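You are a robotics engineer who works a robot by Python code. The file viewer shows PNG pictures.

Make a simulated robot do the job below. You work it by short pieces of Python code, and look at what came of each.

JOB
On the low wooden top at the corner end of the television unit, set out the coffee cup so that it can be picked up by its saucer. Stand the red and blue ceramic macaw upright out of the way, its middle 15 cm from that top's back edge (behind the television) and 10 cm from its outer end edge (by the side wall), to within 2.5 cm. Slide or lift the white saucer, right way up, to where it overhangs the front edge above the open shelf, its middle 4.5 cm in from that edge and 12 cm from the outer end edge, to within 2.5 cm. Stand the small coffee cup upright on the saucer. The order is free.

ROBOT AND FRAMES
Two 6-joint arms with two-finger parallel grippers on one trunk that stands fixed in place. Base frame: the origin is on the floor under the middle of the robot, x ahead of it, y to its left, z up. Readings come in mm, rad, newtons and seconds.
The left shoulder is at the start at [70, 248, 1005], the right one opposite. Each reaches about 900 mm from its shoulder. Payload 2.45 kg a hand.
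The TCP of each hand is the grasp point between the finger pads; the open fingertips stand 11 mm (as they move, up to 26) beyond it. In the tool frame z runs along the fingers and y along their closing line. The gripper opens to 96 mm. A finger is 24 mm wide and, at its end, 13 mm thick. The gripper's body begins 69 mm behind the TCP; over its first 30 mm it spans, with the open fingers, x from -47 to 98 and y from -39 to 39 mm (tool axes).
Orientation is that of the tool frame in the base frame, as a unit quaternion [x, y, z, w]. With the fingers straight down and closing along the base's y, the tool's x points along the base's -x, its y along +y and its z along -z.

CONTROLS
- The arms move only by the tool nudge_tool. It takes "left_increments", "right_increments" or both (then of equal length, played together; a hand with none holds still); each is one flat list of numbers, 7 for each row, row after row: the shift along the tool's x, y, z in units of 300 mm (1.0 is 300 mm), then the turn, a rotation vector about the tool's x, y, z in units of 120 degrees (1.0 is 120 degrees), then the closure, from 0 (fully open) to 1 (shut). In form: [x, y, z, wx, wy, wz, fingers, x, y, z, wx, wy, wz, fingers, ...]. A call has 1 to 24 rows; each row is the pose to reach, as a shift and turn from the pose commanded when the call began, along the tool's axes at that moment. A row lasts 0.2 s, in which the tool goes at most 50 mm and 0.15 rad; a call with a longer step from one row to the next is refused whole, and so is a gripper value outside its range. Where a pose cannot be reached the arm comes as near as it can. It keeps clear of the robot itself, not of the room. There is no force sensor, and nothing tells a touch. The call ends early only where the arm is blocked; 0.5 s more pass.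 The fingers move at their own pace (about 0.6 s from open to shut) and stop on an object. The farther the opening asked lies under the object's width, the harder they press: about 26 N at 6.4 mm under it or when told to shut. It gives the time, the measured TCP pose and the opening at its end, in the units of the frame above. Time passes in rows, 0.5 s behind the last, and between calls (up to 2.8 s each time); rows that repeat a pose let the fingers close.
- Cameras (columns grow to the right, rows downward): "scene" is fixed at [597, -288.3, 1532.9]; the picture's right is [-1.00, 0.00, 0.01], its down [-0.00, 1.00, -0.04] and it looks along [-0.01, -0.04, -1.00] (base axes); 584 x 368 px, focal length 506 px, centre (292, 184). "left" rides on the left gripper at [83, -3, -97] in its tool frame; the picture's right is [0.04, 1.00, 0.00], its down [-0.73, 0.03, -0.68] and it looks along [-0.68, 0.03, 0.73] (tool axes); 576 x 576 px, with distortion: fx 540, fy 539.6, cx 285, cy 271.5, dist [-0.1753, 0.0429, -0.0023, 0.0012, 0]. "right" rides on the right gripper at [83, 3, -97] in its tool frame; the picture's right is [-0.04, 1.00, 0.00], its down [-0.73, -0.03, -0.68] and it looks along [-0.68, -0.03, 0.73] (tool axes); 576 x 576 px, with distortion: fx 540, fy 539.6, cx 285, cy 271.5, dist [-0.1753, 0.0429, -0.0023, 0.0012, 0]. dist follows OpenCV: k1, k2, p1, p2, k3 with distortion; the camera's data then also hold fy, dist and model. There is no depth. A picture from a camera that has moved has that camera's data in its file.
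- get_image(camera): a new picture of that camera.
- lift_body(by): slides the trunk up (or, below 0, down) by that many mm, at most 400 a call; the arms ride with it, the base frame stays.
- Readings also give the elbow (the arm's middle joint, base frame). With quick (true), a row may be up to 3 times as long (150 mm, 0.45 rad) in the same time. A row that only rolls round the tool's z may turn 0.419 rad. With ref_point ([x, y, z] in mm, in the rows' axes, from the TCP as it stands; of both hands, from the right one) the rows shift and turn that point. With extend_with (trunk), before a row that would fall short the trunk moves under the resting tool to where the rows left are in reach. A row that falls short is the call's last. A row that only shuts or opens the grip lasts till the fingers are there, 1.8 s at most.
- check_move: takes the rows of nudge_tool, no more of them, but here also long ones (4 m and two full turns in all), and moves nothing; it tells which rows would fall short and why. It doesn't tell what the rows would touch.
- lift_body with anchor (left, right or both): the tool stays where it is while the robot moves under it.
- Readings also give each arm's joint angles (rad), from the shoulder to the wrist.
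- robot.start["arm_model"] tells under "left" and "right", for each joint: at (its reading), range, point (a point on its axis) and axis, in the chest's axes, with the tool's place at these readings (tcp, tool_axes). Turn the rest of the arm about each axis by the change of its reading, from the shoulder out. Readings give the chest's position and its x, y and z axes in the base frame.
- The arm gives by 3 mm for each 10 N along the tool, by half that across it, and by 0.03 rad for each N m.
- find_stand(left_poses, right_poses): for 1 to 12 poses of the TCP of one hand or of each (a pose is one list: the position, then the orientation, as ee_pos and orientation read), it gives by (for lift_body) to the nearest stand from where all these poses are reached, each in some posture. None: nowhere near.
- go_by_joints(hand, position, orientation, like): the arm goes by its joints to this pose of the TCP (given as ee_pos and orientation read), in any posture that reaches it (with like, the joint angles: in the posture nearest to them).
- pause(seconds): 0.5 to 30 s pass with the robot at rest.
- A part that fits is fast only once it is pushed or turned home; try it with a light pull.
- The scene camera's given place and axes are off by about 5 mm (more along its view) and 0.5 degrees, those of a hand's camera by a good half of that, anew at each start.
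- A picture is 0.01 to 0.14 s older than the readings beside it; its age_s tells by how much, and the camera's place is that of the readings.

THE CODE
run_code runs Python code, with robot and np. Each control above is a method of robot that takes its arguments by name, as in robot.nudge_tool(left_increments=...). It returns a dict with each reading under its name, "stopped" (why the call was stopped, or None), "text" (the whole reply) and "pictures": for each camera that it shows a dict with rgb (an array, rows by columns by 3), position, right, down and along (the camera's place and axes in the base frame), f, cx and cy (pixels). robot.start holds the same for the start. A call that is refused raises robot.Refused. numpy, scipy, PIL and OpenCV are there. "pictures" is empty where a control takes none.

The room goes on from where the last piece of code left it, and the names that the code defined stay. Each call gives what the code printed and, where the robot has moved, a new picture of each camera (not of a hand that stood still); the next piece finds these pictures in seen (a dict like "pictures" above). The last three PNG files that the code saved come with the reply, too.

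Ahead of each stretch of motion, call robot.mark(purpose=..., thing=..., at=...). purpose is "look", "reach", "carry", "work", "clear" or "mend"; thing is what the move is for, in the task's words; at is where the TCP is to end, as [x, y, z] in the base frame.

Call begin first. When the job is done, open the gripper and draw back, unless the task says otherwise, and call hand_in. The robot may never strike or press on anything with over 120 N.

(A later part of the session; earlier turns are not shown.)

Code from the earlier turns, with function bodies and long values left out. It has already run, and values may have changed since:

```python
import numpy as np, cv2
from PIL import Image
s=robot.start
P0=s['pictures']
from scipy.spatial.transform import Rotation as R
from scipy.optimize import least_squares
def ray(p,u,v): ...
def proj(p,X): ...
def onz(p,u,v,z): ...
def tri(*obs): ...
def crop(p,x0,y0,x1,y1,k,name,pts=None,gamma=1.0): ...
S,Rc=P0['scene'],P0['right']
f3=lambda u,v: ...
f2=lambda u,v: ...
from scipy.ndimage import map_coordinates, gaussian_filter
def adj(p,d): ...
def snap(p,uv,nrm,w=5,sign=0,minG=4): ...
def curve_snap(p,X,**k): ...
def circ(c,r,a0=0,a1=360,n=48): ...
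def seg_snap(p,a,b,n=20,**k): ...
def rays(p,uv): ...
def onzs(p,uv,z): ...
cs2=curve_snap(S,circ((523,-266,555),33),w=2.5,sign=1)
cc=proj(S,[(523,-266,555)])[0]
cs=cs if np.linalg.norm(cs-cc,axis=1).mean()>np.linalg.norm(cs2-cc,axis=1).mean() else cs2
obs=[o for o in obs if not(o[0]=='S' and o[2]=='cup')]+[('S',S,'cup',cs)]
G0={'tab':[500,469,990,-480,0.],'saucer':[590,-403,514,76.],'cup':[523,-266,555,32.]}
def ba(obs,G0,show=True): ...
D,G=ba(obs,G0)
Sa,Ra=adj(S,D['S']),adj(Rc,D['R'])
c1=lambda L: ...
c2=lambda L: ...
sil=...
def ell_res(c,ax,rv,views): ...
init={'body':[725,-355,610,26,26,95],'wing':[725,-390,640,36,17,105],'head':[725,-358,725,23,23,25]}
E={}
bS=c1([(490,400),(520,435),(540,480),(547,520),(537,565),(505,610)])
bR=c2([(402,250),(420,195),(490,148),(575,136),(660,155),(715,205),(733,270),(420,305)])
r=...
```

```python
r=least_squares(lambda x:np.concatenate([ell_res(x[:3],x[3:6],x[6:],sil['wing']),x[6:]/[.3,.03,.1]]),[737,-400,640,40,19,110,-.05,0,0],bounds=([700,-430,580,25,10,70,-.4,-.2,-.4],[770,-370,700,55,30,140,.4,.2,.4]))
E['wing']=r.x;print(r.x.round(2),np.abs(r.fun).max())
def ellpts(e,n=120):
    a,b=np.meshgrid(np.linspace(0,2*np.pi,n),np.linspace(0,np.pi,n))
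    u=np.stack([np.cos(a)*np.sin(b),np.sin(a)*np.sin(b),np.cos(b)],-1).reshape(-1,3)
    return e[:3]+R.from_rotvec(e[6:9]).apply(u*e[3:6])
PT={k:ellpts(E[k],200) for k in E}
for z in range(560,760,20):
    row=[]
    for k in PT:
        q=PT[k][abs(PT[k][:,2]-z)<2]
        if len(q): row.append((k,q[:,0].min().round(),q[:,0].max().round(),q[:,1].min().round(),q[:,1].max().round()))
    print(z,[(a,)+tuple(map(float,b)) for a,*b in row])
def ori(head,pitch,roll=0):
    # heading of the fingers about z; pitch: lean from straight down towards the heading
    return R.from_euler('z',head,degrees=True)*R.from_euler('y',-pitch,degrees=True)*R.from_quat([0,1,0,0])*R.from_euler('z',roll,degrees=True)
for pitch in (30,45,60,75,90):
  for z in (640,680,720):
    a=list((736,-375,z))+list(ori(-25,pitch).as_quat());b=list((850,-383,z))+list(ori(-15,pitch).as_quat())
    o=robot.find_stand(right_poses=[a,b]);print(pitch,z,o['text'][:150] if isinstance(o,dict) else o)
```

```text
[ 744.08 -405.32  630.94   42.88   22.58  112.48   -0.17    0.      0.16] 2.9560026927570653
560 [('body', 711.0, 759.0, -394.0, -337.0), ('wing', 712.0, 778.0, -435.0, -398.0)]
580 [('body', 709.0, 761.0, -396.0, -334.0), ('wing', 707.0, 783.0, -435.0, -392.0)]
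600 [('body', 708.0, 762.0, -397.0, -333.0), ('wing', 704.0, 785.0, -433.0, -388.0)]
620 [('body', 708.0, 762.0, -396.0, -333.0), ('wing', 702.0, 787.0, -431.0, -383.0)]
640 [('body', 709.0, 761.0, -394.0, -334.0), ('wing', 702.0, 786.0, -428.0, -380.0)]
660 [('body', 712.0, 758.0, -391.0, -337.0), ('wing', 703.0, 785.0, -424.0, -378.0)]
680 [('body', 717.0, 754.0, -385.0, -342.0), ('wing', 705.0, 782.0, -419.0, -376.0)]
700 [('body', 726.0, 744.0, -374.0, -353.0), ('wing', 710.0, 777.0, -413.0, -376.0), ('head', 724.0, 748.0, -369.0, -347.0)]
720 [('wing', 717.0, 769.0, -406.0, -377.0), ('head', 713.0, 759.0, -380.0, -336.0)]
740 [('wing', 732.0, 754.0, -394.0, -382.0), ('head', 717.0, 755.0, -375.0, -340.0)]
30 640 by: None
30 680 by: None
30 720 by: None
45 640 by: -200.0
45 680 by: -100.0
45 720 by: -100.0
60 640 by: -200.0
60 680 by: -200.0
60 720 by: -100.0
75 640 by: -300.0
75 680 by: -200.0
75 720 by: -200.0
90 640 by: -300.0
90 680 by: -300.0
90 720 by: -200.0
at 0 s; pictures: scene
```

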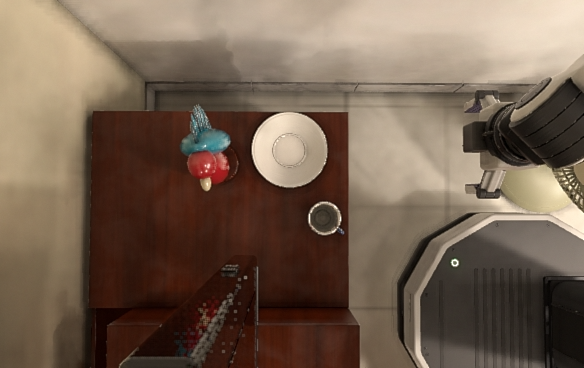

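```python
AM=s['arm_model']['right']
CH0=np.array(s['chest position']);CA=np.array(s['chest axes']).T
def fk(q,dz=0,am=AM):
    Rm=np.eye(3);t=np.zeros(3);pts=[]
    for i in range(7):
        p=np.array(am['point'][i]);pts.append(Rm@p+t)
        a=np.array(am['axis'][i])
        if np.linalg.norm(a)<.5: continue
        Ri=R.from_rotvec(a/np.linalg.norm(a)*(q[i]-am['at'][i])).as_matrix()
        t=t+Rm@(p-Ri@p);Rm=Rm@Ri
    w=lambda v:CH0+[0,0,dz]+CA@v
    return w(Rm@np.array(am['tcp'])+t),R.from_matrix(CA@Rm@np.array(am['tool_axes']).T),[w(p) for p in pts]
rng=np.array(AM['range']);act=[0,1,3,4,5,6]
def ik(p,r,q0,dz):
    def full(x):
        q=np.zeros(7);q[act]=x;return q
    def f(x):
        P,Q,_=fk(full(x),dz);return np.concatenate([P-p,200*(Q*r.inv()).as_rotvec()])
    x0=np.clip(np.array(q0)[act],rng[act,0]+1e-4,rng[act,1]-1e-4)
    o=least_squares(f,x0,bounds=(rng[act,0],rng[act,1]))
    return full(o.x),np.linalg.norm(o.fun)
from scipy.spatial.transform import Slerp
def sim(wps,q,dz,n=8):
    for (p0,r0,_),(p1,r1,nm) in zip(wps[:-1],wps[1:]):
        sl=Slerp([0,1],R.concatenate([r0,r1]));worst=0;mj=0;m5=9
        for t in np.linspace(0,1,n+1)[1:]:
            q2,e=ik(np.array(p0)*(1-t)+np.array(p1)*t,sl(t),q,dz);mj=max(mj,abs(q2-q).max());q=q2;worst=max(worst,e);m5=min(m5,abs(q[5]))
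        _,_,pts=fk(q,dz)
        print(f'{nm:10s}',q.round(2),'err %.1f step %.2f min|q5| %.2f'%(worst,mj,m5),'elbow',pts[3].round(),'wrist',pts[5].round())
    return q
q0=np.array(s['right_joint angles'])
print(fk(q0)[0])
for dz in (-200,-250):
  for pit in (60,70):
    print('dz',dz,'pitch',pit)
    g=ori(-28,pit);gp=np.array([735,-378,675.]);z=g.apply([0,0,1])
    g2=ori(-18,pit);pp=np.array([848,-381,675.]);z2=g2.apply([0,0,1])
    W=[((346,-371,858+dz),ori(0,0),''),(gp-130*z,g,'pre'),(gp,g,'grasp'),(pp,g2,'place'),(pp-100*z2,g2,'back'),((528,-270,640),ori(-20,15),'precup'),((528,-270,532),ori(-20,15),'cup'),((596,-406,560),ori(-20,15),'oncup'),((665,-445,620),ori(-28,0),'prepush'),((665,-445,512),ori(-28,0),'push0'),((591,-404,512),ori(-28,0),'push1')]
    sim(W,q0,dz)
ALL=np.concatenate([PT['body'],PT['wing'],PT['head']])
for z in (650,665,680):
  for h in (-10,-20,-30,-40):
    a=np.array([np.cos(np.radians(h)),np.sin(np.radians(h))]);c=np.array([-a[1],a[0]])
    q=ALL[abs(ALL[:,2]-z)<12][:,:2]-[738,-378];i,j=(q@c).argmax(),(q@c).argmin()
    print(z,h,'width %.0f  +c %.0f at a=%.0f ; -c %.0f at a=%.0f'%(q[i]@c-q[j]@c,q[i]@c,q[i]@a,q[j]@c,q[j]@a))
```

```text
[ 344.3462 -368.6463  859.5563]
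dz -200 pitch 60
pre        [ 2.56 -0.03  0.    2.07  0.76  0.63 -0.37] err 0.0 step 0.41 min|q5| 0.41 elbow [ 302. -238. 1102.] wrist [ 478. -241.  843.]
grasp      [ 2.26  0.12  0.    1.67  0.74  0.58 -0.52] err 0.0 step 0.06 min|q5| 0.58 elbow [ 377. -294. 1019.] wrist [ 577. -294.  778.]
place      [ 2.05  0.15  0.    1.14  0.92  0.24 -0.87] err 0.0 step 0.09 min|q5| 0.24 elbow [ 416. -302.  947.] wrist [ 678. -326.  778.]
back       [ 2.33  0.13  0.    1.59  0.65  0.39 -0.58] err 0.0 step 0.07 min|q5| 0.27 elbow [ 363. -296. 1038.] wrist [ 595. -299.  828.]
precup     [ 2.55  0.02  0.    2.07  2.74  0.26 -2.43] err 0.0 step 0.37 min|q5| 0.20 elbow [ 305. -254. 1100.] wrist [ 478. -252.  840.]
cup        [ 2.28  0.02  0.    2.05  1.43  0.1  -1.11] err 0.0 step 0.28 min|q5| 0.10 elbow [ 375. -253. 1027.] wrist [ 478. -252.  732.]
oncup      [ 2.28  0.4   0.    1.72  2.32  0.35 -2.38] err 0.0 step 0.30 min|q5| 0.12 elbow [ 354. -394. 1006.] wrist [ 546. -388.  760.]
prepush    [ 2.14  0.35  0.    1.12  2.86  0.98 -2.8 ] err 11.4 step 0.16 min|q5| 0.42 elbow [ 384. -378.  968.] wrist [ 658. -436.  827.]
push0      [ 1.95  0.34  0.    1.12  2.86  0.79 -2.78] err 18.4 step 0.03 min|q5| 0.79 elbow [ 411. -373.  908.] wrist [ 654. -428.  720.]
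push1      [ 2.1   0.37  0.    1.48  2.82  0.61 -2.71] err 15.3 step 0.05 min|q5| 0.61 elbow [ 388. -383.  956.] wrist [ 591. -404.  719.]
dz -200 pitch 70
pre        [ 2.46 -0.08  0.    2.15  0.61  0.93 -0.13] err 0.0 step 0.49 min|q5| 0.48 elbow [ 330. -218. 1076.] wrist [ 456. -229.  790.]
grasp      [ 2.22  0.11  0.    1.72  0.57  0.81 -0.33] err 0.0 step 0.06 min|q5| 0.81 elbow [ 388. -288. 1004.] wrist [ 564. -287.  746.]
place      [ 2.02  0.14  0.    1.22  0.45  0.47 -0.4 ] err 0.0 step 0.08 min|q5| 0.47 elbow [ 419. -301.  939.] wrist [ 663. -321.  746.]
back       [ 2.27  0.12  0.    1.68  0.38  0.68 -0.3 ] err 0.0 step 0.07 min|q5| 0.50 elbow [ 376. -292. 1022.] wrist [ 574. -292.  780.]
precup     [ 2.55  0.02  0.    2.07  2.74  0.26 -2.43] err 0.0 step 0.61 min|q5| 0.18 elbow [ 305. -254. 1100.] wrist [ 478. -252.  840.]
cup        [ 2.28  0.02  0.    2.05  1.43  0.1  -1.11] err 0.0 step 0.28 min|q5| 0.10 elbow [ 375. -253. 1027.] wrist [ 478. -252.  732.]
oncup      [ 2.28  0.4   0.    1.72  2.32  0.35 -2.38] err 0.0 step 0.30 min|q5| 0.12 elbow [ 354. -394. 1006.] wrist [ 546. -388.  760.]
prepush    [ 2.14  0.35  0.    1.12  2.86  0.98 -2.8 ] err 11.4 step 0.16 min|q5| 0.42 elbow [ 384. -378.  968.] wrist [ 658. -436.  827.]
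push0      [ 1.95  0.34  0.    1.12  2.86  0.79 -2.78] err 18.4 step 0.03 min|q5| 0.79 elbow [ 411. -373.  908.] wrist [ 654. -428.  720.]
push1      [ 2.1   0.37  0.    1.48  2.82  0.61 -2.71] err 15.3 step 0.05 min|q5| 0.61 elbow [ 388. -383.  956.] wrist [ 591. -404.  719.]
dz -250 pitch 60
pre        [ 2.67 -0.02  0.    2.04  0.91  0.53 -0.55] err 0.0 step 0.36 min|q5| 0.38 elbow [ 268. -238. 1076.] wrist [ 478. -241.  843.]
grasp      [ 2.36  0.12  0.    1.67  0.87  0.52 -0.67] err 0.0 step 0.05 min|q5| 0.52 elbow [ 355. -294.  998.] wrist [ 577. -294.  778.]
place      [ 2.13  0.15  0.    1.14  1.24  0.21 -1.21] err 0.0 step 0.15 min|q5| 0.21 elbow [ 403. -303.  925.] wrist [ 678. -326.  778.]
back       [ 2.41  0.13  0.    1.57  0.87  0.32 -0.81] err 0.0 step 0.10 min|q5| 0.23 elbow [ 342. -295. 1012.] wrist [ 595. -299.  828.]
precup     [ 2.66  0.02  0.    2.04  2.86  0.38 -2.56] err 1.1 step 0.33 min|q5| 0.24 elbow [ 271. -254. 1074.] wrist [ 477. -252.  839.]
cup        [ 2.41  0.02  0.    2.07  2.33  0.14 -2.02] err 0.0 step 0.14 min|q5| 0.14 elbow [ 344. -254. 1014.] wrist [ 478. -252.  732.]
oncup      [ 2.39  0.4   0.    1.73  2.4   0.45 -2.47] err 0.0 step 0.07 min|q5| 0.18 elbow [ 330. -395.  986.] wrist [ 546. -388.  760.]
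prepush    [ 2.21  0.35  0.    1.08  2.86  1.08 -2.81] err 10.4 step 0.12 min|q5| 0.52 elbow [ 373. -377.  939.] wrist [ 658. -437.  826.]
push0      [ 2.04  0.35  0.    1.13  2.86  0.87 -2.79] err 14.4 step 0.03 min|q5| 0.87 elbow [ 399. -377.  888.] wrist [ 656. -432.  719.]
push1      [ 2.21  0.38  0.    1.51  2.79  0.7  -2.69] err 11.3 step 0.05 min|q5| 0.70 elbow [ 369. -386.  939.] wrist [ 591. -404.  719.]
dz -250 pitch 70
pre        [ 2.59 -0.08  0.    2.14  0.67  0.82 -0.23] err 0.0 step 0.45 min|q5| 0.45 elbow [ 294. -218. 1057.] wrist [ 456. -229.  790.]
grasp      [ 2.32  0.11  0.    1.73  0.63  0.74 -0.42] err 0.0 step 0.06 min|q5| 0.74 elbow [ 365. -289.  987.] wrist [ 564. -287.  746.]
place      [ 2.11  0.14  0.    1.23  0.54  0.41 -0.51] err 0.0 step 0.07 min|q5| 0.41 elbow [ 405. -302.  921.] wrist [ 663. -321.  746.]
back       [ 2.37  0.12  0.    1.68  0.45  0.6  -0.38] err 0.0 step 0.07 min|q5| 0.43 elbow [ 353. -292. 1001.] wrist [ 574. -292.  780.]
precup     [ 2.66  0.02  0.    2.04  2.86  0.38 -2.56] err 1.1 step 0.52 min|q5| 0.22 elbow [ 271. -254. 1074.] wrist [ 477. -252.  839.]
cup        [ 2.41  0.02  0.    2.07  2.33  0.14 -2.02] err 0.0 step 0.14 min|q5| 0.14 elbow [ 344. -254. 1014.] wrist [ 478. -252.  732.]
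oncup      [ 2.39  0.4   0.    1.73  2.4   0.45 -2.47] err 0.0 step 0.07 min|q5| 0.18 elbow [ 330. -395.  986.] wrist [ 546. -388.  760.]
prepush    [ 2.21  0.35  0.    1.08  2.86  1.08 -2.81] err 10.4 step 0.12 min|q5| 0.52 elbow [ 373. -377.  939.] wrist [ 658. -437.  826.]
push0      [ 2.04  0.35  0.    1.13  2.86  0.87 -2.79] err 14.4 step 0.03 min|q5| 0.87 elbow [ 399. -377.  888.] wrist [ 656. -432.  719.]
push1      [ 2.21  0.38  0.    1.51  2.79  0.7  -2.69] err 11.3 step 0.05 min|q5| 0.70 elbow [ 369. -386.  939.] wrist [ 591. -404.  719.]
650 -10 width 94  +c 43 at a=-7 ; -c -50 at a=-5
650 -20 width 93  +c 42 at a=-10 ; -c -51 at a=-6
650 -30 width 92  +c 40 at a=-13 ; -c -52 at a=-1
650 -40 width 89  +c 37 at a=-16 ; -c -52 at a=3
665 -10 width 89  +c 41 at a=-7 ; -c -47 at a=-6
665 -20 width 88  +c 40 at a=-10 ; -c -48 at a=-6
665 -30 width 87  +c 38 at a=-13 ; -c -49 at a=-3
665 -40 width 85  +c 35 at a=-15 ; -c -49 at a=1
680 -10 width 82  +c 38 at a=-7 ; -c -44 at a=-1
680 -20 width 82  +c 37 at a=-10 ; -c -45 at a=-7
680 -30 width 81  +c 35 at a=-13 ; -c -46 at a=-3
680 -40 width 79  +c 32 at a=-15 ; -c -46 at a=0
at 0 s; pictures: none, as the robot has not moved
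```

```python
robot.mark(purpose="reach",thing="red and blue ceramic macaw",at=[346,-371,658])
o=robot.lift_body(by=-200,anchor="left");print(o['text'])
last=o
def pic(c):
    o=robot.get_image(camera=c);return o['pictures'][c]
R1=pic('right');S1=pic('scene')
Image.fromarray(R1['rgb']).resize((1152,1152),Image.LANCZOS).save('right2.png')
```

```text
t: 3.7
left_ee_pos: [563.2, 248.2, 781.0]
left_orientation: [0.0, 1.0, 0.0, -0.001]
left_opening: 96.1
left_joint angles: [2.641, 0.002, 0.0, 1.607, -0.002, -1.03, 0.0]
left_elbow: [279.9, 248.7, 1122.4]
right_ee_pos: [345.0, -370.0, 658.4]
right_orientation: [0.0, 1.0, 0.0, -0.002]
right_opening: 96.0
right_joint angles: [2.958, 0.848, 0.0, 2.424, 1.946, 0.916, -2.349]
right_elbow: [144.8, -532.4, 1050.4]
trunk travel left (down, up): [-290.0, 550.0]
chest position: [2.7, -1.0, 808.3]
chest axes: [[1.0, 0.0, -0.003], [0.0, 1.0, 0.001], [0.003, -0.001, 1.0]]
at 4 s; pictures: scene, right, right2.png
```

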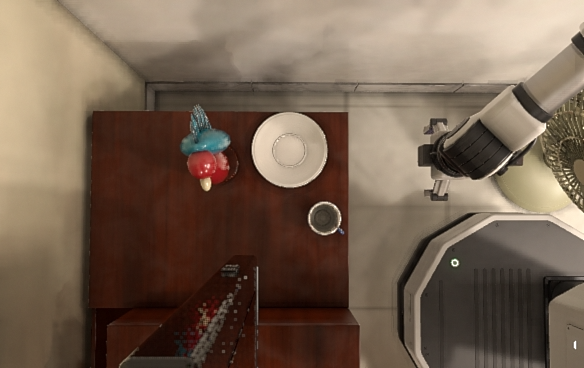

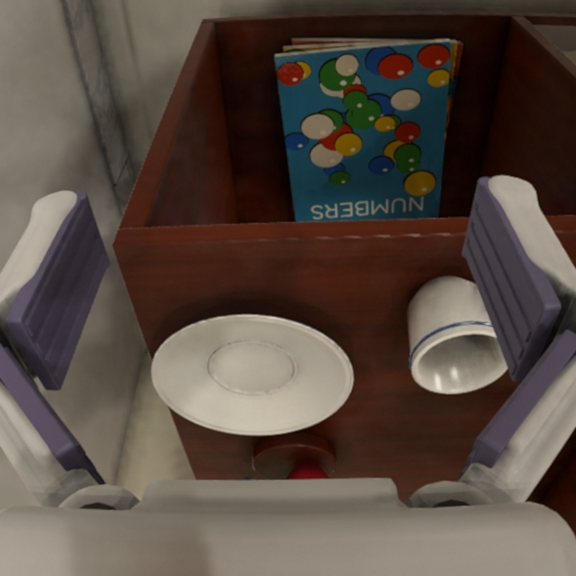

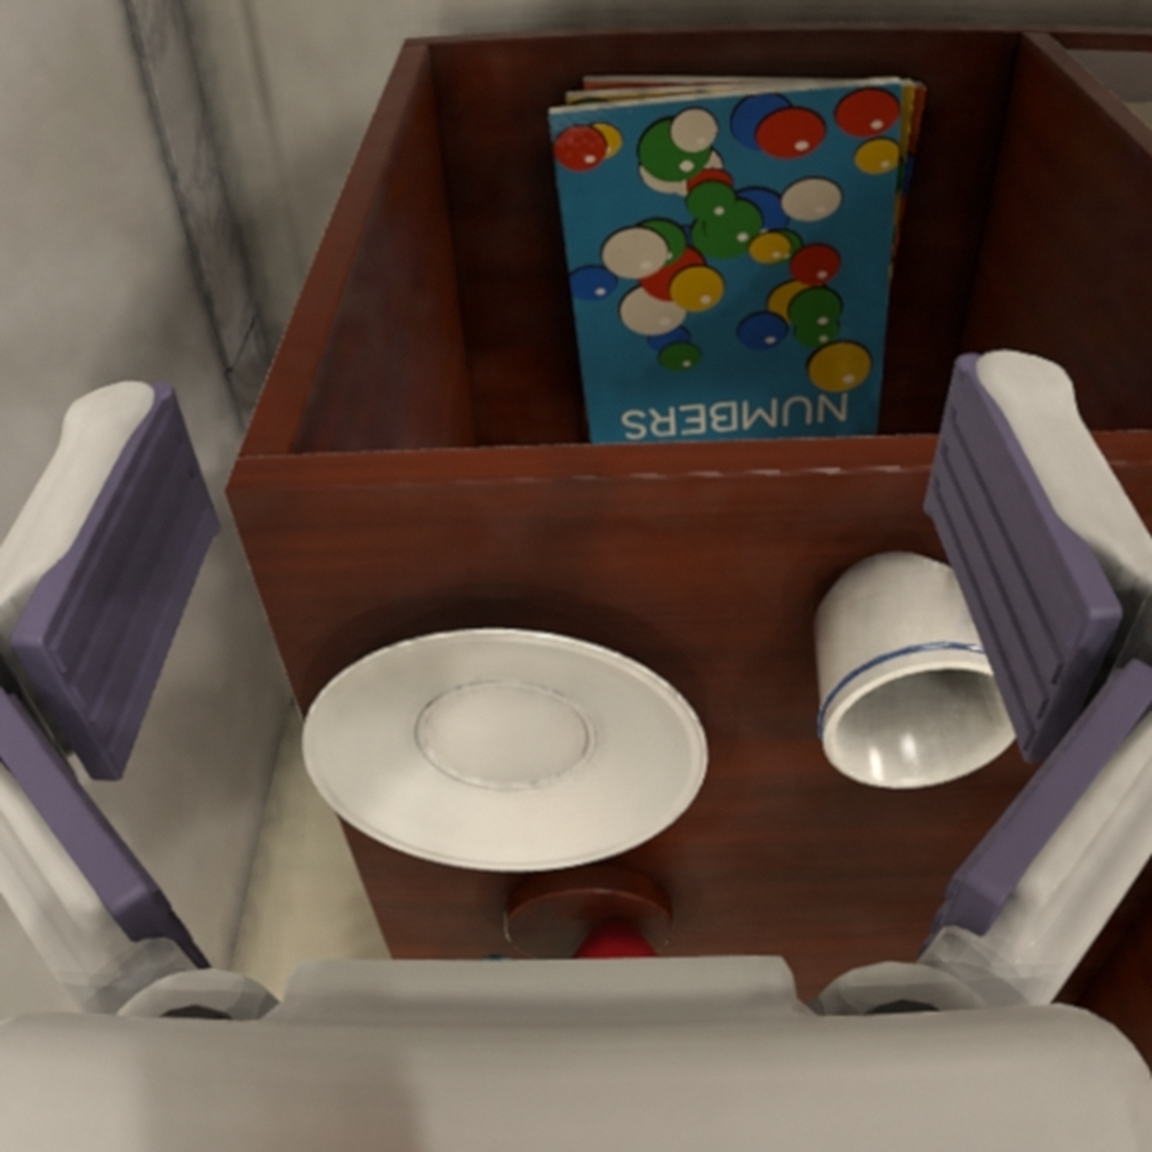

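```python
R1a=adj(R1,D['R'])
obs.append(('R',R1,'outer',seg_snap(R1,(116,252),(148,350),w=4)))
obs.append(('R',R1,'outer',seg_snap(R1,(173,418),(193,474),n=10,w=4)))
obs.append(('R',R1,'front',np.array([f2(*a) for a in [(227,489),(570,480),(650,476),(705,473),(745,472),(800,471),(850,469),(895,468)]])))
obs.append(('R',R1,'saucer',curve_snap(R1a,circ(G['saucer'],76.4),w=6,sign=0)))
obs.append(('R',R1,'cup',curve_snap(R1a,circ(G['cup'],32,-80,30,16),w=6)))
crop(R1,100,200,540,490,3,'o1.png',np.concatenate([o[3] for o in obs if o[1] is R1]))
D,G=ba(obs,G)
Sa,Ra,R1a=adj(S,D['S']),adj(Rc,D['R']),adj(R1,D['R'])
cmd={'p':np.array(last['right_ee_pos'],float),'r':ori(0,0)}
print(R.from_quat(last['right_orientation']).inv().__mul__(cmd['r']).as_rotvec())
def rows_for(poses):
    out=[];ri=cmd['r'].inv()
    for p,r,g in poses:
        out+=list(ri.apply(np.array(p)-cmd['p'])/300)+list((ri*r).as_rotvec()/np.radians(120))+[float(g)]
    return [float(x) for x in out]
def path(wps,g,v=40,w=0.12,blend=25,n=None,g0=None):
    # smooth path from the commanded pose through waypoints (p,r); eased at both ends
    Ps=[cmd['p']]+[np.array(a[0],float) for a in wps];Rs=[cmd['r']]+[a[1] for a in wps]
    L=[max(np.linalg.norm(Ps[i+1]-Ps[i])/v,(Rs[i].inv()*Rs[i+1]).magnitude()/w,1e-3) for i in range(len(wps))]
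    T=np.concatenate([[0],np.cumsum(L)]);tt=np.linspace(0,T[-1],600)
    rv=np.array([(Rs[0].inv()*r).as_rotvec() for r in Rs]);Y=np.hstack([np.array(Ps),rv])
    Z=np.stack([np.interp(tt,T,Y[:,k]) for k in range(6)],1)
    if len(wps)>1 and blend>0:
        k=int(min(299,max(1,blend/v/T[-1]*600)))
        Zp=np.vstack([2*Z[0]-Z[k:0:-1],Z,2*Z[-1]-Z[-2:-k-2:-1]]);ker=np.hanning(2*k+1);ker/=ker.sum()
        Z=np.stack([np.convolve(Zp[:,j],ker,'valid') for j in range(6)],1)
    if n is None: n=int(np.ceil(T[-1]+1.5))
    u=(np.arange(n)+.5);sp=np.minimum(1,np.minimum(u,n-u)/1.6);sarr=np.cumsum(sp)/sp.sum()
    out=[]
    for i,sx in enumerate(sarr):
        y=np.array([np.interp(sx*T[-1],tt,Z[:,j]) for j in range(6)])
        out.append((y[:3],Rs[0]*R.from_rotvec(y[3:]),g(sx) if callable(g) else g))
    return out
def run(poses,**k):
    global last
    o=robot.nudge_tool(right_increments=rows_for(poses),**k);last=o
    cmd['p']=np.array(poses[-1][0],float);cmd['r']=poses[-1][1]
    print('stopped',o['stopped'],'pos',o['right_ee_pos'],'err',(np.array(o['right_ee_pos'])-cmd['p']).round(1),'rot err',(R.from_quat(o['right_orientation'])*cmd['r'].inv()).as_rotvec().round(3),'open',o['right_opening'],'q',o['right_joint angles'],'elbow',o['right_elbow'],'chest',o['chest position'])
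    if o['stopped'] or 'short' in o['text']: print(o['text'])
    return o
def chk(poses):
    print(len(poses),robot.check_move(right_increments=rows_for(poses))['text'][:600])
gr=ori(-20,65);ha=np.array([np.cos(np.radians(-20)),np.sin(np.radians(-20)),0])
pre=np.array([733,-381,680.])-115*ha
pp=path([(pre,gr)],0);chk(pp);print(pre)
q=np.array(last['right_joint angles'])
for p,r,_ in pp:
    q,e=ik(p,r,q,-196);print(p.round(),q.round(2),round(e,1))
```

```text
{'S': array([ 2.653 , -3.4434, 14.3942, -0.    , -0.0063, -0.0057]), 'R': array([ 0.7283,  0.7654,  0.1417, -0.0019,  0.0001,  0.0015])}
tab [ 498.051  474.724  993.824 -482.493    0.002] +- [2.71 2.59 3.25 2.67 0.  ]
saucer [ 593.374 -403.51   519.283   75.228] +- [2.62 2.42 2.67 0.18]
cup [ 526.033 -268.732  558.92    31.452] +- [2.57 2.31 2.66 0.19]
[('S', 'front', 0.37), ('S', 'outer', 0.2), ('S', 'outer', 0.53), ('S', 'outer', 0.12), ('S', 'back', 0.51), ('R', 'outer', 0.53), ('R', 'outer', 0.17), ('R', 'back', 0.93), ('R', 'front', 0.76), ('S', 'saucer', 0.27), ('R', 'saucer', 0.23), ('R', 'cup', 0.51), ('S', 'cup', 0.21), ('R', 'outer', 0.35), ('R', 'outer', 0.31), ('R', 'front', 1.65), ('R', 'saucer', 0.34), ('R', 'cup', 0.42)]
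[ 0.    -0.004  0.   ]
12 every row is in reach
[ 624.9353 -341.6677  680.    ]
[ 353. -369.  659.] [ 2.95  0.83  0.    2.42  1.91  0.88 -2.32] 0.0
[ 378. -367.  661.] [ 2.92  0.77  0.    2.42  1.82  0.76 -2.21] 0.0
[ 405. -364.  663.] [ 2.88  0.7   0.    2.41  1.69  0.65 -2.05] 0.0
[ 432. -361.  665.] [ 2.84  0.63  0.    2.4   1.49  0.56 -1.83] 0.0
[ 458. -359.  667.] [ 2.79  0.56  0.    2.39  1.23  0.5  -1.52] 0.0
[ 485. -356.  669.] [ 2.74  0.48  0.    2.38  0.94  0.5  -1.18] 0.0
[ 512. -353.  671.] [ 2.68  0.41  0.    2.36  0.68  0.54 -0.86] 0.0
[ 538. -350.  673.] [ 2.62  0.34  0.    2.33  0.5   0.62 -0.61] 0.0
[ 565. -348.  675.] [ 2.55  0.27  0.    2.29  0.4   0.72 -0.43] 0.0
[ 592. -345.  677.] [ 2.48  0.2   0.    2.24  0.35  0.82 -0.3 ] 0.0
[ 617. -343.  679.] [ 2.42  0.15  0.    2.18  0.34  0.91 -0.21] 0.0
[ 625. -342.  680.] [ 2.4   0.13  0.    2.16  0.34  0.94 -0.19] 0.0
at 4 s; pictures: scene, o1.png
```

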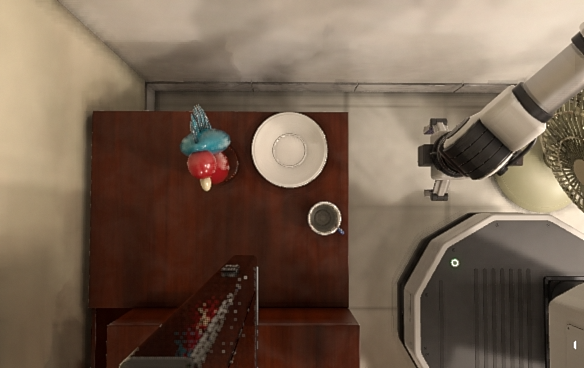

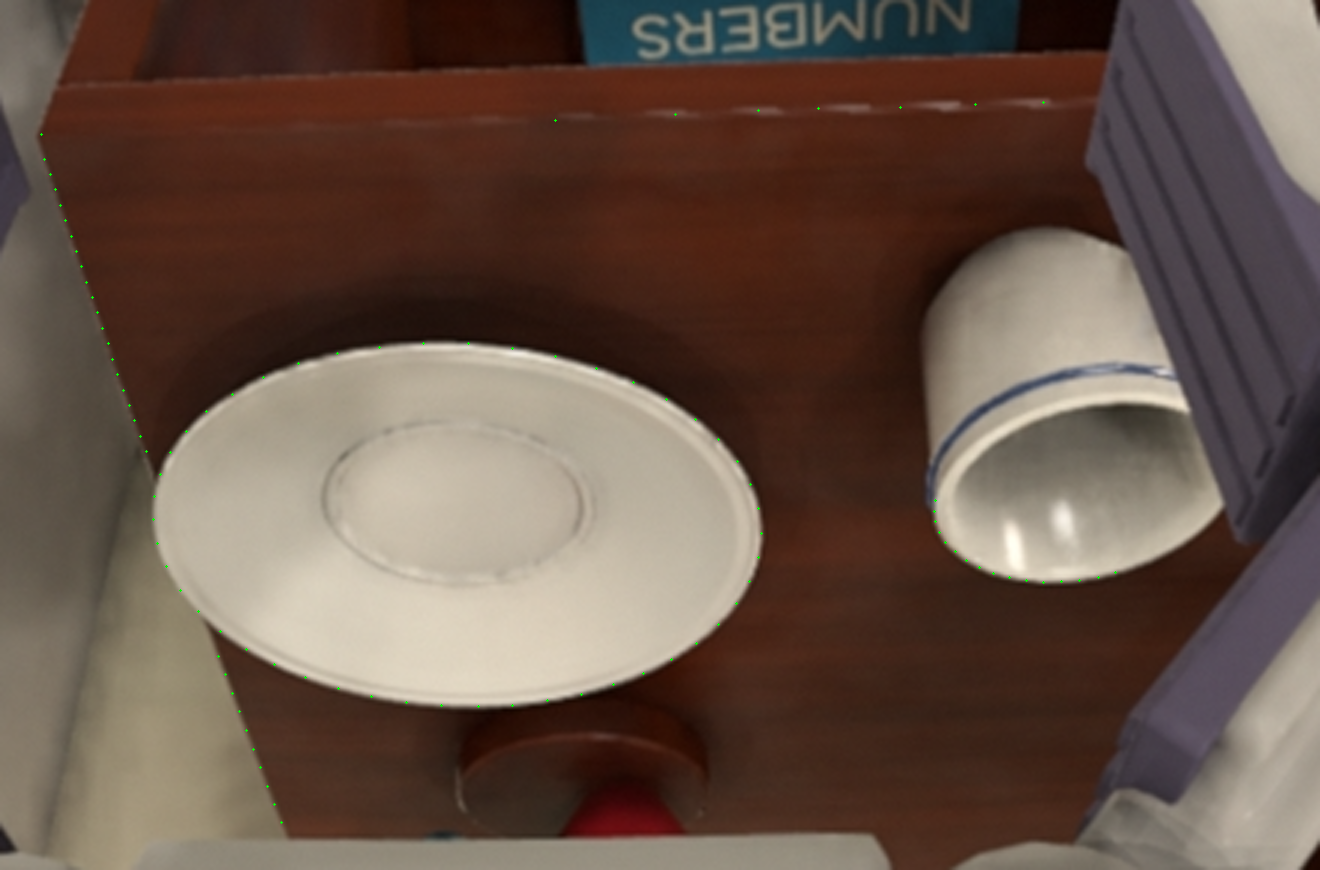

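```python
pre=np.array([730,-378,683.])-115*ha
robot.mark(purpose="reach",thing="red and blue ceramic macaw",at=[730,-378,683])
o=run(path([(pre,gr)],0))
R2=pic('right');S2=pic('scene')
Image.fromarray(R2['rgb']).resize((1152,1152),Image.LANCZOS).save('right2.png')
```

```text
stopped None pos [622.5, -339.6, 683.4] err [ 0.6 -0.9  0.4] rot err [0.004 0.005 0.   ] open 96.0 q [2.419, 0.124, 0.0, 2.182, 0.351, 0.935, -0.182] elbow [338.4, -293.3, 1067.5] chest [3.7, -1.0, 808.0]
at 7 s; pictures: scene, right, right2.png
```

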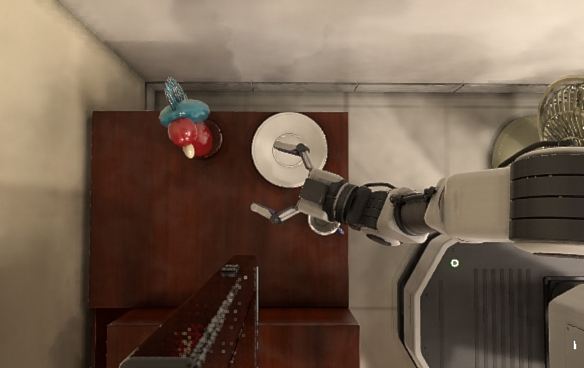

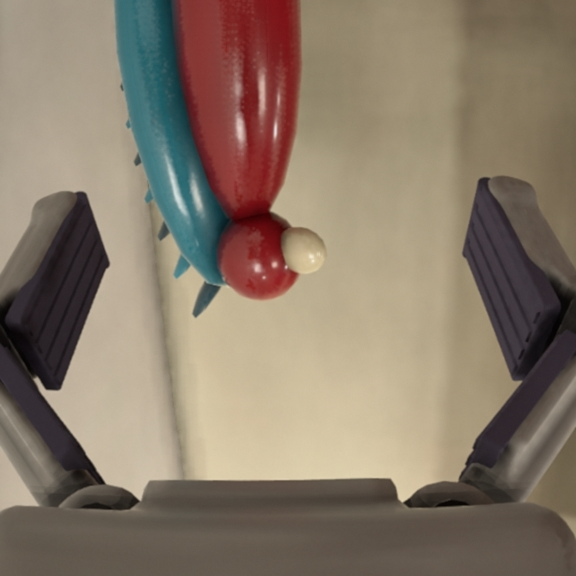

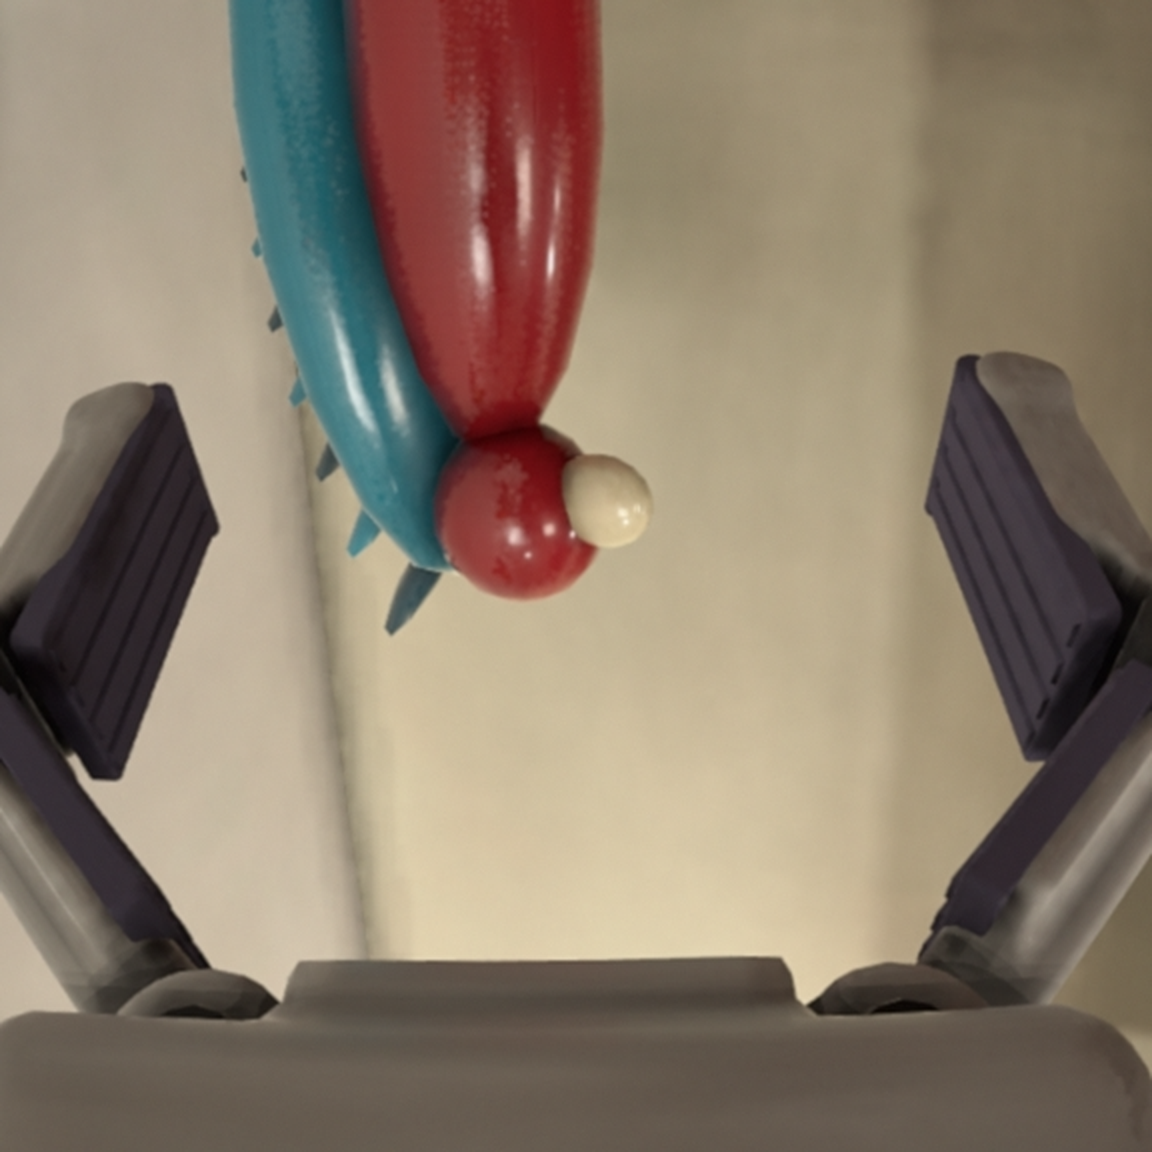

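```python
S2b=pic('scene');R2b=pic('right')
print(np.abs(S2b['rgb'].astype(int)-S2['rgb'])[60:180,140:240].mean(),np.abs(R2b['rgb'].astype(int)-R2['rgb']).mean())
crop(S2b,140,65,340,240,7,'c1.png',gamma=0.7)
crop(R2b,100,0,350,330,4,'c2.png',gamma=0.7)
```

```text
0.8376944444444444 2.2544558175797325
at 7 s; pictures: c1.png, c2.png
```

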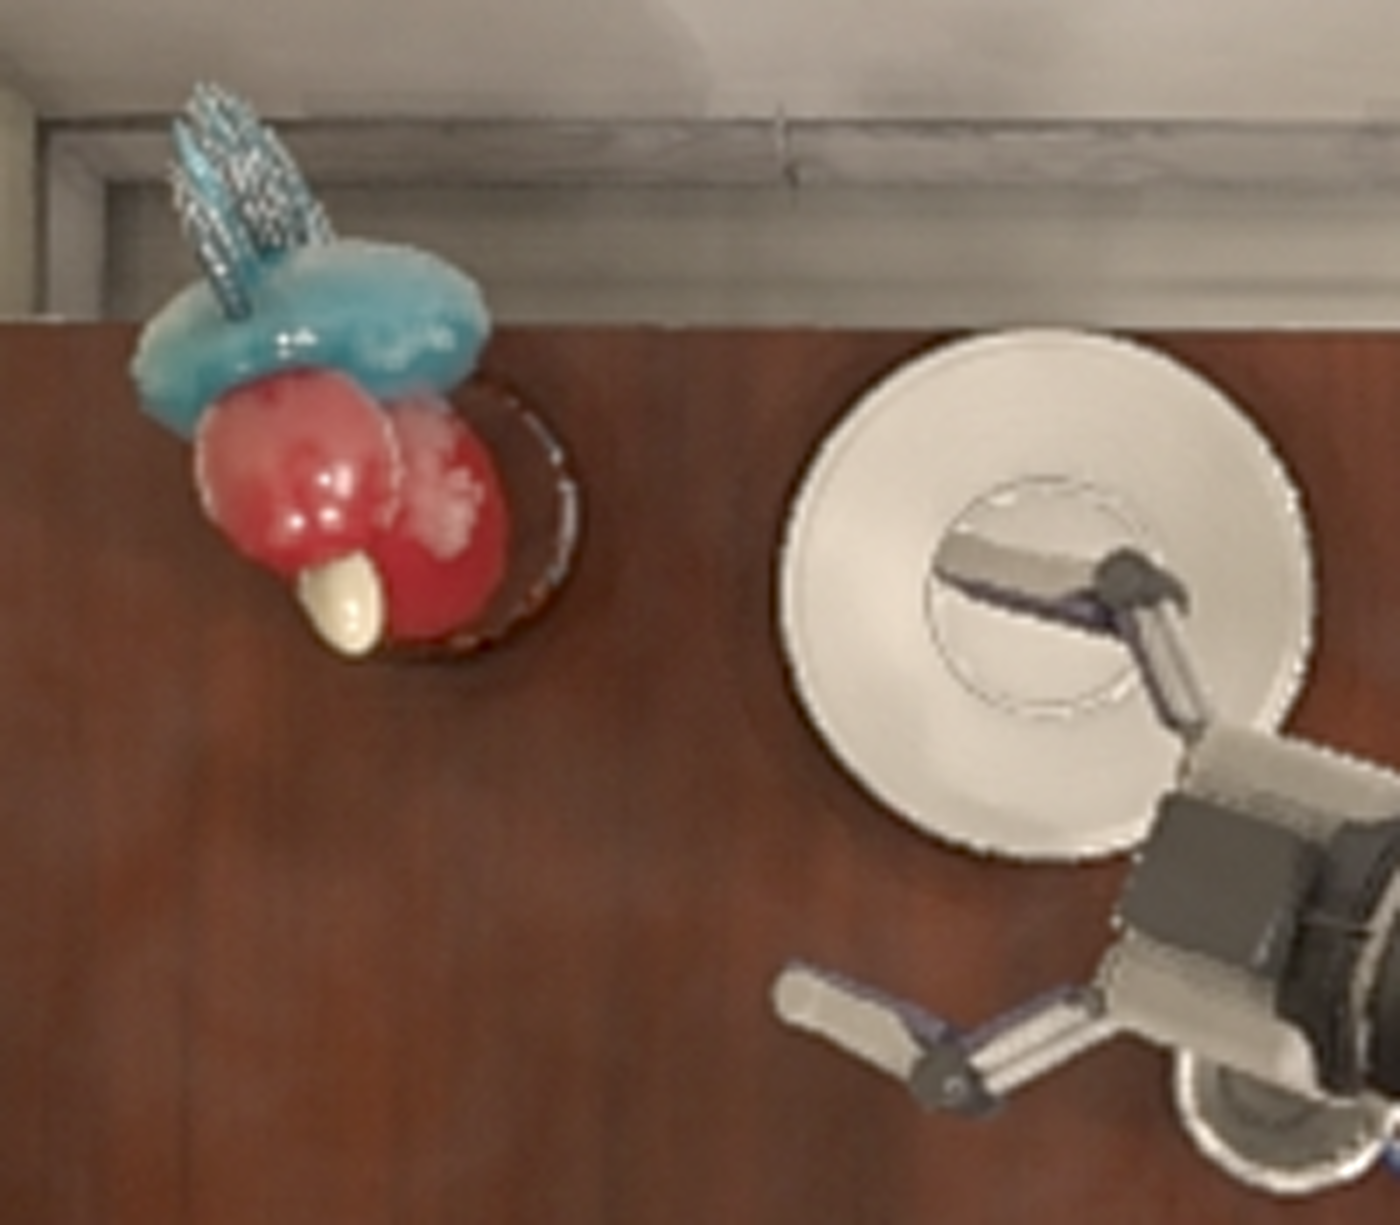

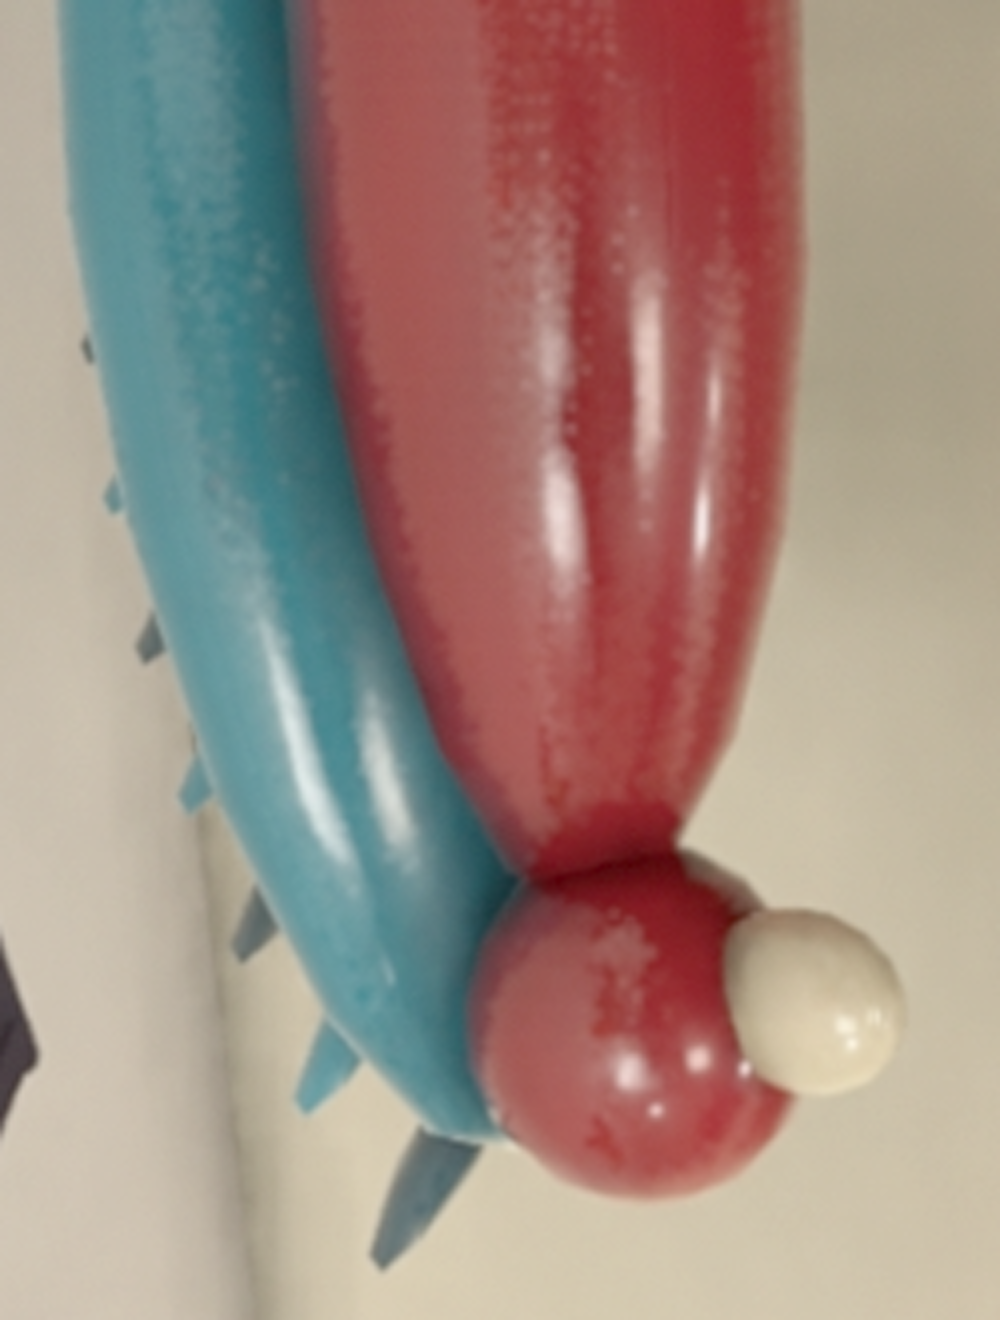

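```python
R2a=adj(R2b,D['R'])
d1=lambda L:np.array([(140+(u+.5)/7-.5,65+(v+.5)/7-.5) for u,v in L])
d2=lambda L:np.array([(100+(u+.5)/4-.5,(v+.5)/4-.5) for u,v in L])
views={k:[(0,Sa,sil[k][0][1]),(0,Ra,sil[k][1][1])] for k in sil}
views['wing'][1]=(0,Ra,sil['wing'][1][1][:11])
views['body']+=[(1,Sa,d1([(450,405),(485,450),(506,510),(503,570),(480,615),(430,640),(392,638)])),(1,R2a,d2([(803,20),(806,150),(805,300),(795,450),(778,570),(755,665),(730,745),(682,835)]))]
views['wing']+=[(1,Sa,d1([(133,370),(150,325),(195,288),(350,238),(410,243),(465,272),(490,320),(478,362),(450,390),(145,410),(180,437)])),(1,R2a,d2([(58,20),(62,130),(75,250),(103,400),(140,555),(190,715),(245,855),(310,990),(385,1090),(450,1140)]))]
views['head']+=[(1,Sa,d1([(195,455),(210,405),(255,373),(310,367),(360,388),(395,435),(400,485),(385,530),(280,572),(235,552),(205,505)])),(1,R2a,d2([(468,1020),(483,940),(520,885),(690,848),(750,885),(790,1115),(730,1175),(650,1199),(570,1180),(495,1115)]))]
bviews=[(0,Sa,bS),(0,Ra,bR),(0,R1a,np.array([(100+(u+.5)/3-.5,200+(v+.5)/3-.5) for u,v in [(459,790),(480,760),(530,740),(590,735),(640,742),(690,765),(705,800)]])),(1,Sa,d1([(505,392),(545,430),(570,480),(572,520),(555,570),(520,610),(465,640)]))]
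bk=[(0,Sa,f3(618,553)),(0,Ra,f2(697,928)),(1,Sa,d1([(342,600)])[0]),(1,R2a,d2([(815,1002)])[0])]
def part(x,k,i):
    j=6+6*['body','wing','head'].index(k);y,z,a,b,c,t=x[j:j+6];X,Y,th=x[3*i:3*i+3]
    Q=R.from_euler('z',th);return np.concatenate([Q.apply([0,y,z])+[X,Y,0],[a,b,c],(Q*R.from_euler('x',t)).as_rotvec()])
def fres(x):
    out=[]
    for k in views:
        for i,p,uv in views[k]:
            e=part(x,k,i);out.append(ell_res(e[:3],e[3:6],e[6:],[(p,uv)]))
    for i,p,uv in bviews: out.append(np.linalg.norm(onzs(p,uv,x[24])[0][:,:2]-x[3*i:3*i+2],axis=1)-x[25])
    for i,p,uv in bk:
        X=R.from_euler('z',x[3*i+2]).apply([0,x[26],x[27]])+[x[3*i],x[3*i+1],0];o,d=ray(p,*uv);out.append(np.cross(X-o,d))
    out.append([x[23]*5]);return np.concatenate(out)
x0=[735,-377,.1,770,-425,.3, 13,610,27,31,97,0, -25,635,42,21,112,-.15, 20,727,23,23,25,0, 513,40,50,720]
r=least_squares(fres,x0,loss='soft_l1');xm=r.x;print(xm.round(2),np.abs(r.fun).max(),r.fun.std())
ALL=np.concatenate([ellpts(part(xm,k,1),250) for k in views]);B=xm[3:5]
print('yaw',np.degrees(xm[[2,5]]))
for z in (655,670,685):
  for h in (-10,-20,-25,-30,-35,-40,-45):
    a=np.array([np.cos(np.radians(h)),np.sin(np.radians(h))]);c=np.array([-a[1],a[0]])
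    q=ALL[abs(ALL[:,2]-z)<12][:,:2]-B;i,j=(q@c).argmax(),(q@c).argmin()
    print(z,h,'width %.0f  +c %.0f at a=%.0f ; -c %.0f at a=%.0f'%(q[i]@c-q[j]@c,q[i]@c,q[i]@a,q[j]@c,q[j]@a))
for i,p,nm,bx,k in((1,Sa,'c1.png',(140,65,260,175),8),(1,R2a,'c2.png',(100,0,350,330),3)):
    crop(p,*bx,k,nm,proj(p,np.concatenate([ellpts(part(xm,kk,i),24) for kk in views])),gamma=.7)
```

```text
[ 734.43 -376.68    0.18  768.1  -427.33    0.32   13.03  612.2    28.1    33.07   99.07    0.01  -24.61  637.59   42.03   23.95  115.57   -0.17
   20.69  727.29   22.83   22.26   24.83   -0.07  514.28   38.77   50.73  720.71] 3.5710761287113093 0.7583088096367022
yaw [10.4482 18.278 ]
655 -10 width 92  +c 42 at a=-10 ; -c -50 at a=-7
655 -20 width 90  +c 40 at a=-13 ; -c -51 at a=-4
655 -25 width 90  +c 39 at a=-14 ; -c -51 at a=-1
655 -30 width 88  +c 37 at a=-14 ; -c -51 at a=1
655 -35 width 87  +c 36 at a=-15 ; -c -51 at a=5
655 -40 width 85  +c 35 at a=-15 ; -c -50 at a=6
655 -45 width 83  +c 33 at a=-15 ; -c -50 at a=8
670 -10 width 87  +c 40 at a=-9 ; -c -47 at a=-8
670 -20 width 86  +c 38 at a=-12 ; -c -48 at a=-2
670 -25 width 85  +c 37 at a=-13 ; -c -49 at a=-3
670 -30 width 84  +c 35 at a=-14 ; -c -49 at a=-1
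670 -35 width 83  +c 34 at a=-15 ; -c -49 at a=1
670 -40 width 81  +c 33 at a=-15 ; -c -48 at a=4
670 -45 width 80  +c 32 at a=-15 ; -c -48 at a=7
685 -10 width 80  +c 36 at a=-9 ; -c -44 at a=-8
685 -20 width 80  +c 35 at a=-12 ; -c -45 at a=-6
685 -25 width 79  +c 33 at a=-13 ; -c -46 at a=-3
685 -30 width 78  +c 32 at a=-13 ; -c -46 at a=1
685 -35 width 77  +c 31 at a=-14 ; -c -46 at a=-0
685 -40 width 76  +c 30 at a=-14 ; -c -46 at a=2
685 -45 width 74  +c 29 at a=28 ; -c -46 at a=5
at 7 s; pictures: c1.png, c2.png
```

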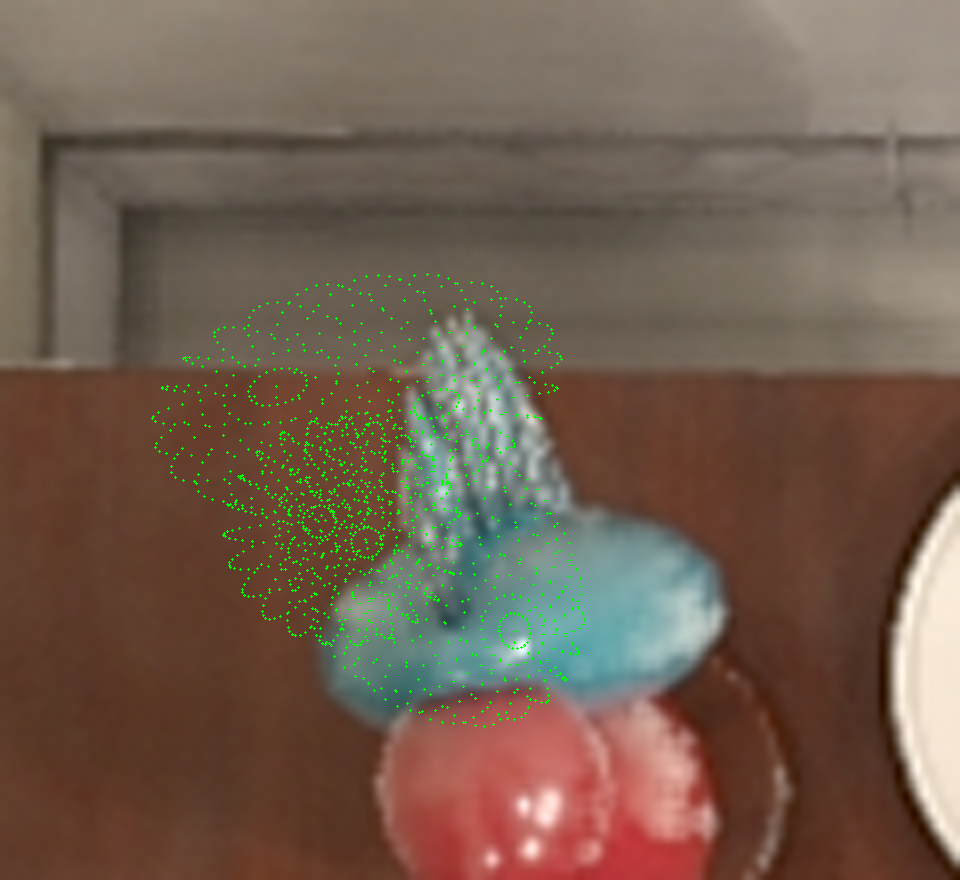

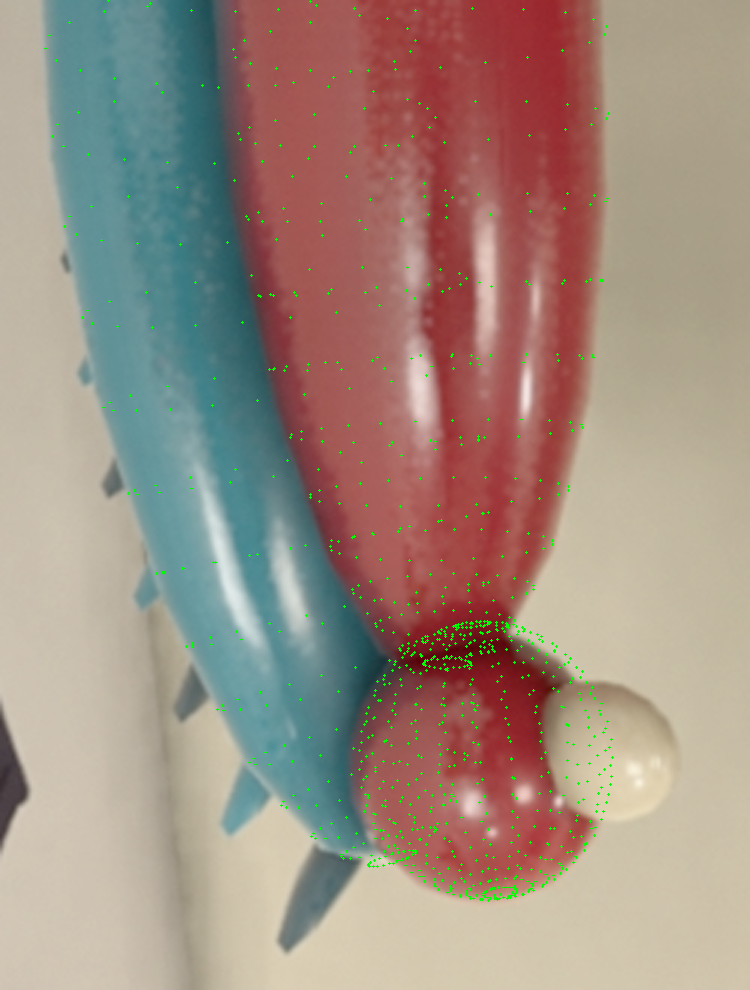

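```python
h=-17;gr=ori(h,65);ha=np.array([np.cos(np.radians(h)),np.sin(np.radians(h)),0]);hc=np.array([-ha[1],ha[0],0])
gp=np.array([B[0],B[1],674.])-2*ha-4.5*hc
print(gp)
robot.mark(purpose="reach",thing="red and blue ceramic macaw",at=[float(v) for v in gp])
o=run(path([(gp-72*ha,gr)],0,v=30))
R3=pic('right');S3=pic('scene');R3a=adj(R3,D['R'])
crop(R3,0,0,576,576,2,'c2.png',proj(R3a,np.concatenate([ellpts(part(xm,kk,1),30) for kk in views])),gamma=.8)
```

```text
[ 764.8747 -431.0443  674.    ]
stopped None pos [696.7, -410.3, 674.7] err [ 0.7 -0.3  0.7] rot err [ 0.002  0.002 -0.005] open 96.0 q [2.328, 0.346, 0.0, 1.876, 0.202, 0.742, -0.344] elbow [346.0, -377.4, 1027.0] chest [4.0, -1.1, 808.0]
at 9 s; pictures: scene, right, c2.png
```

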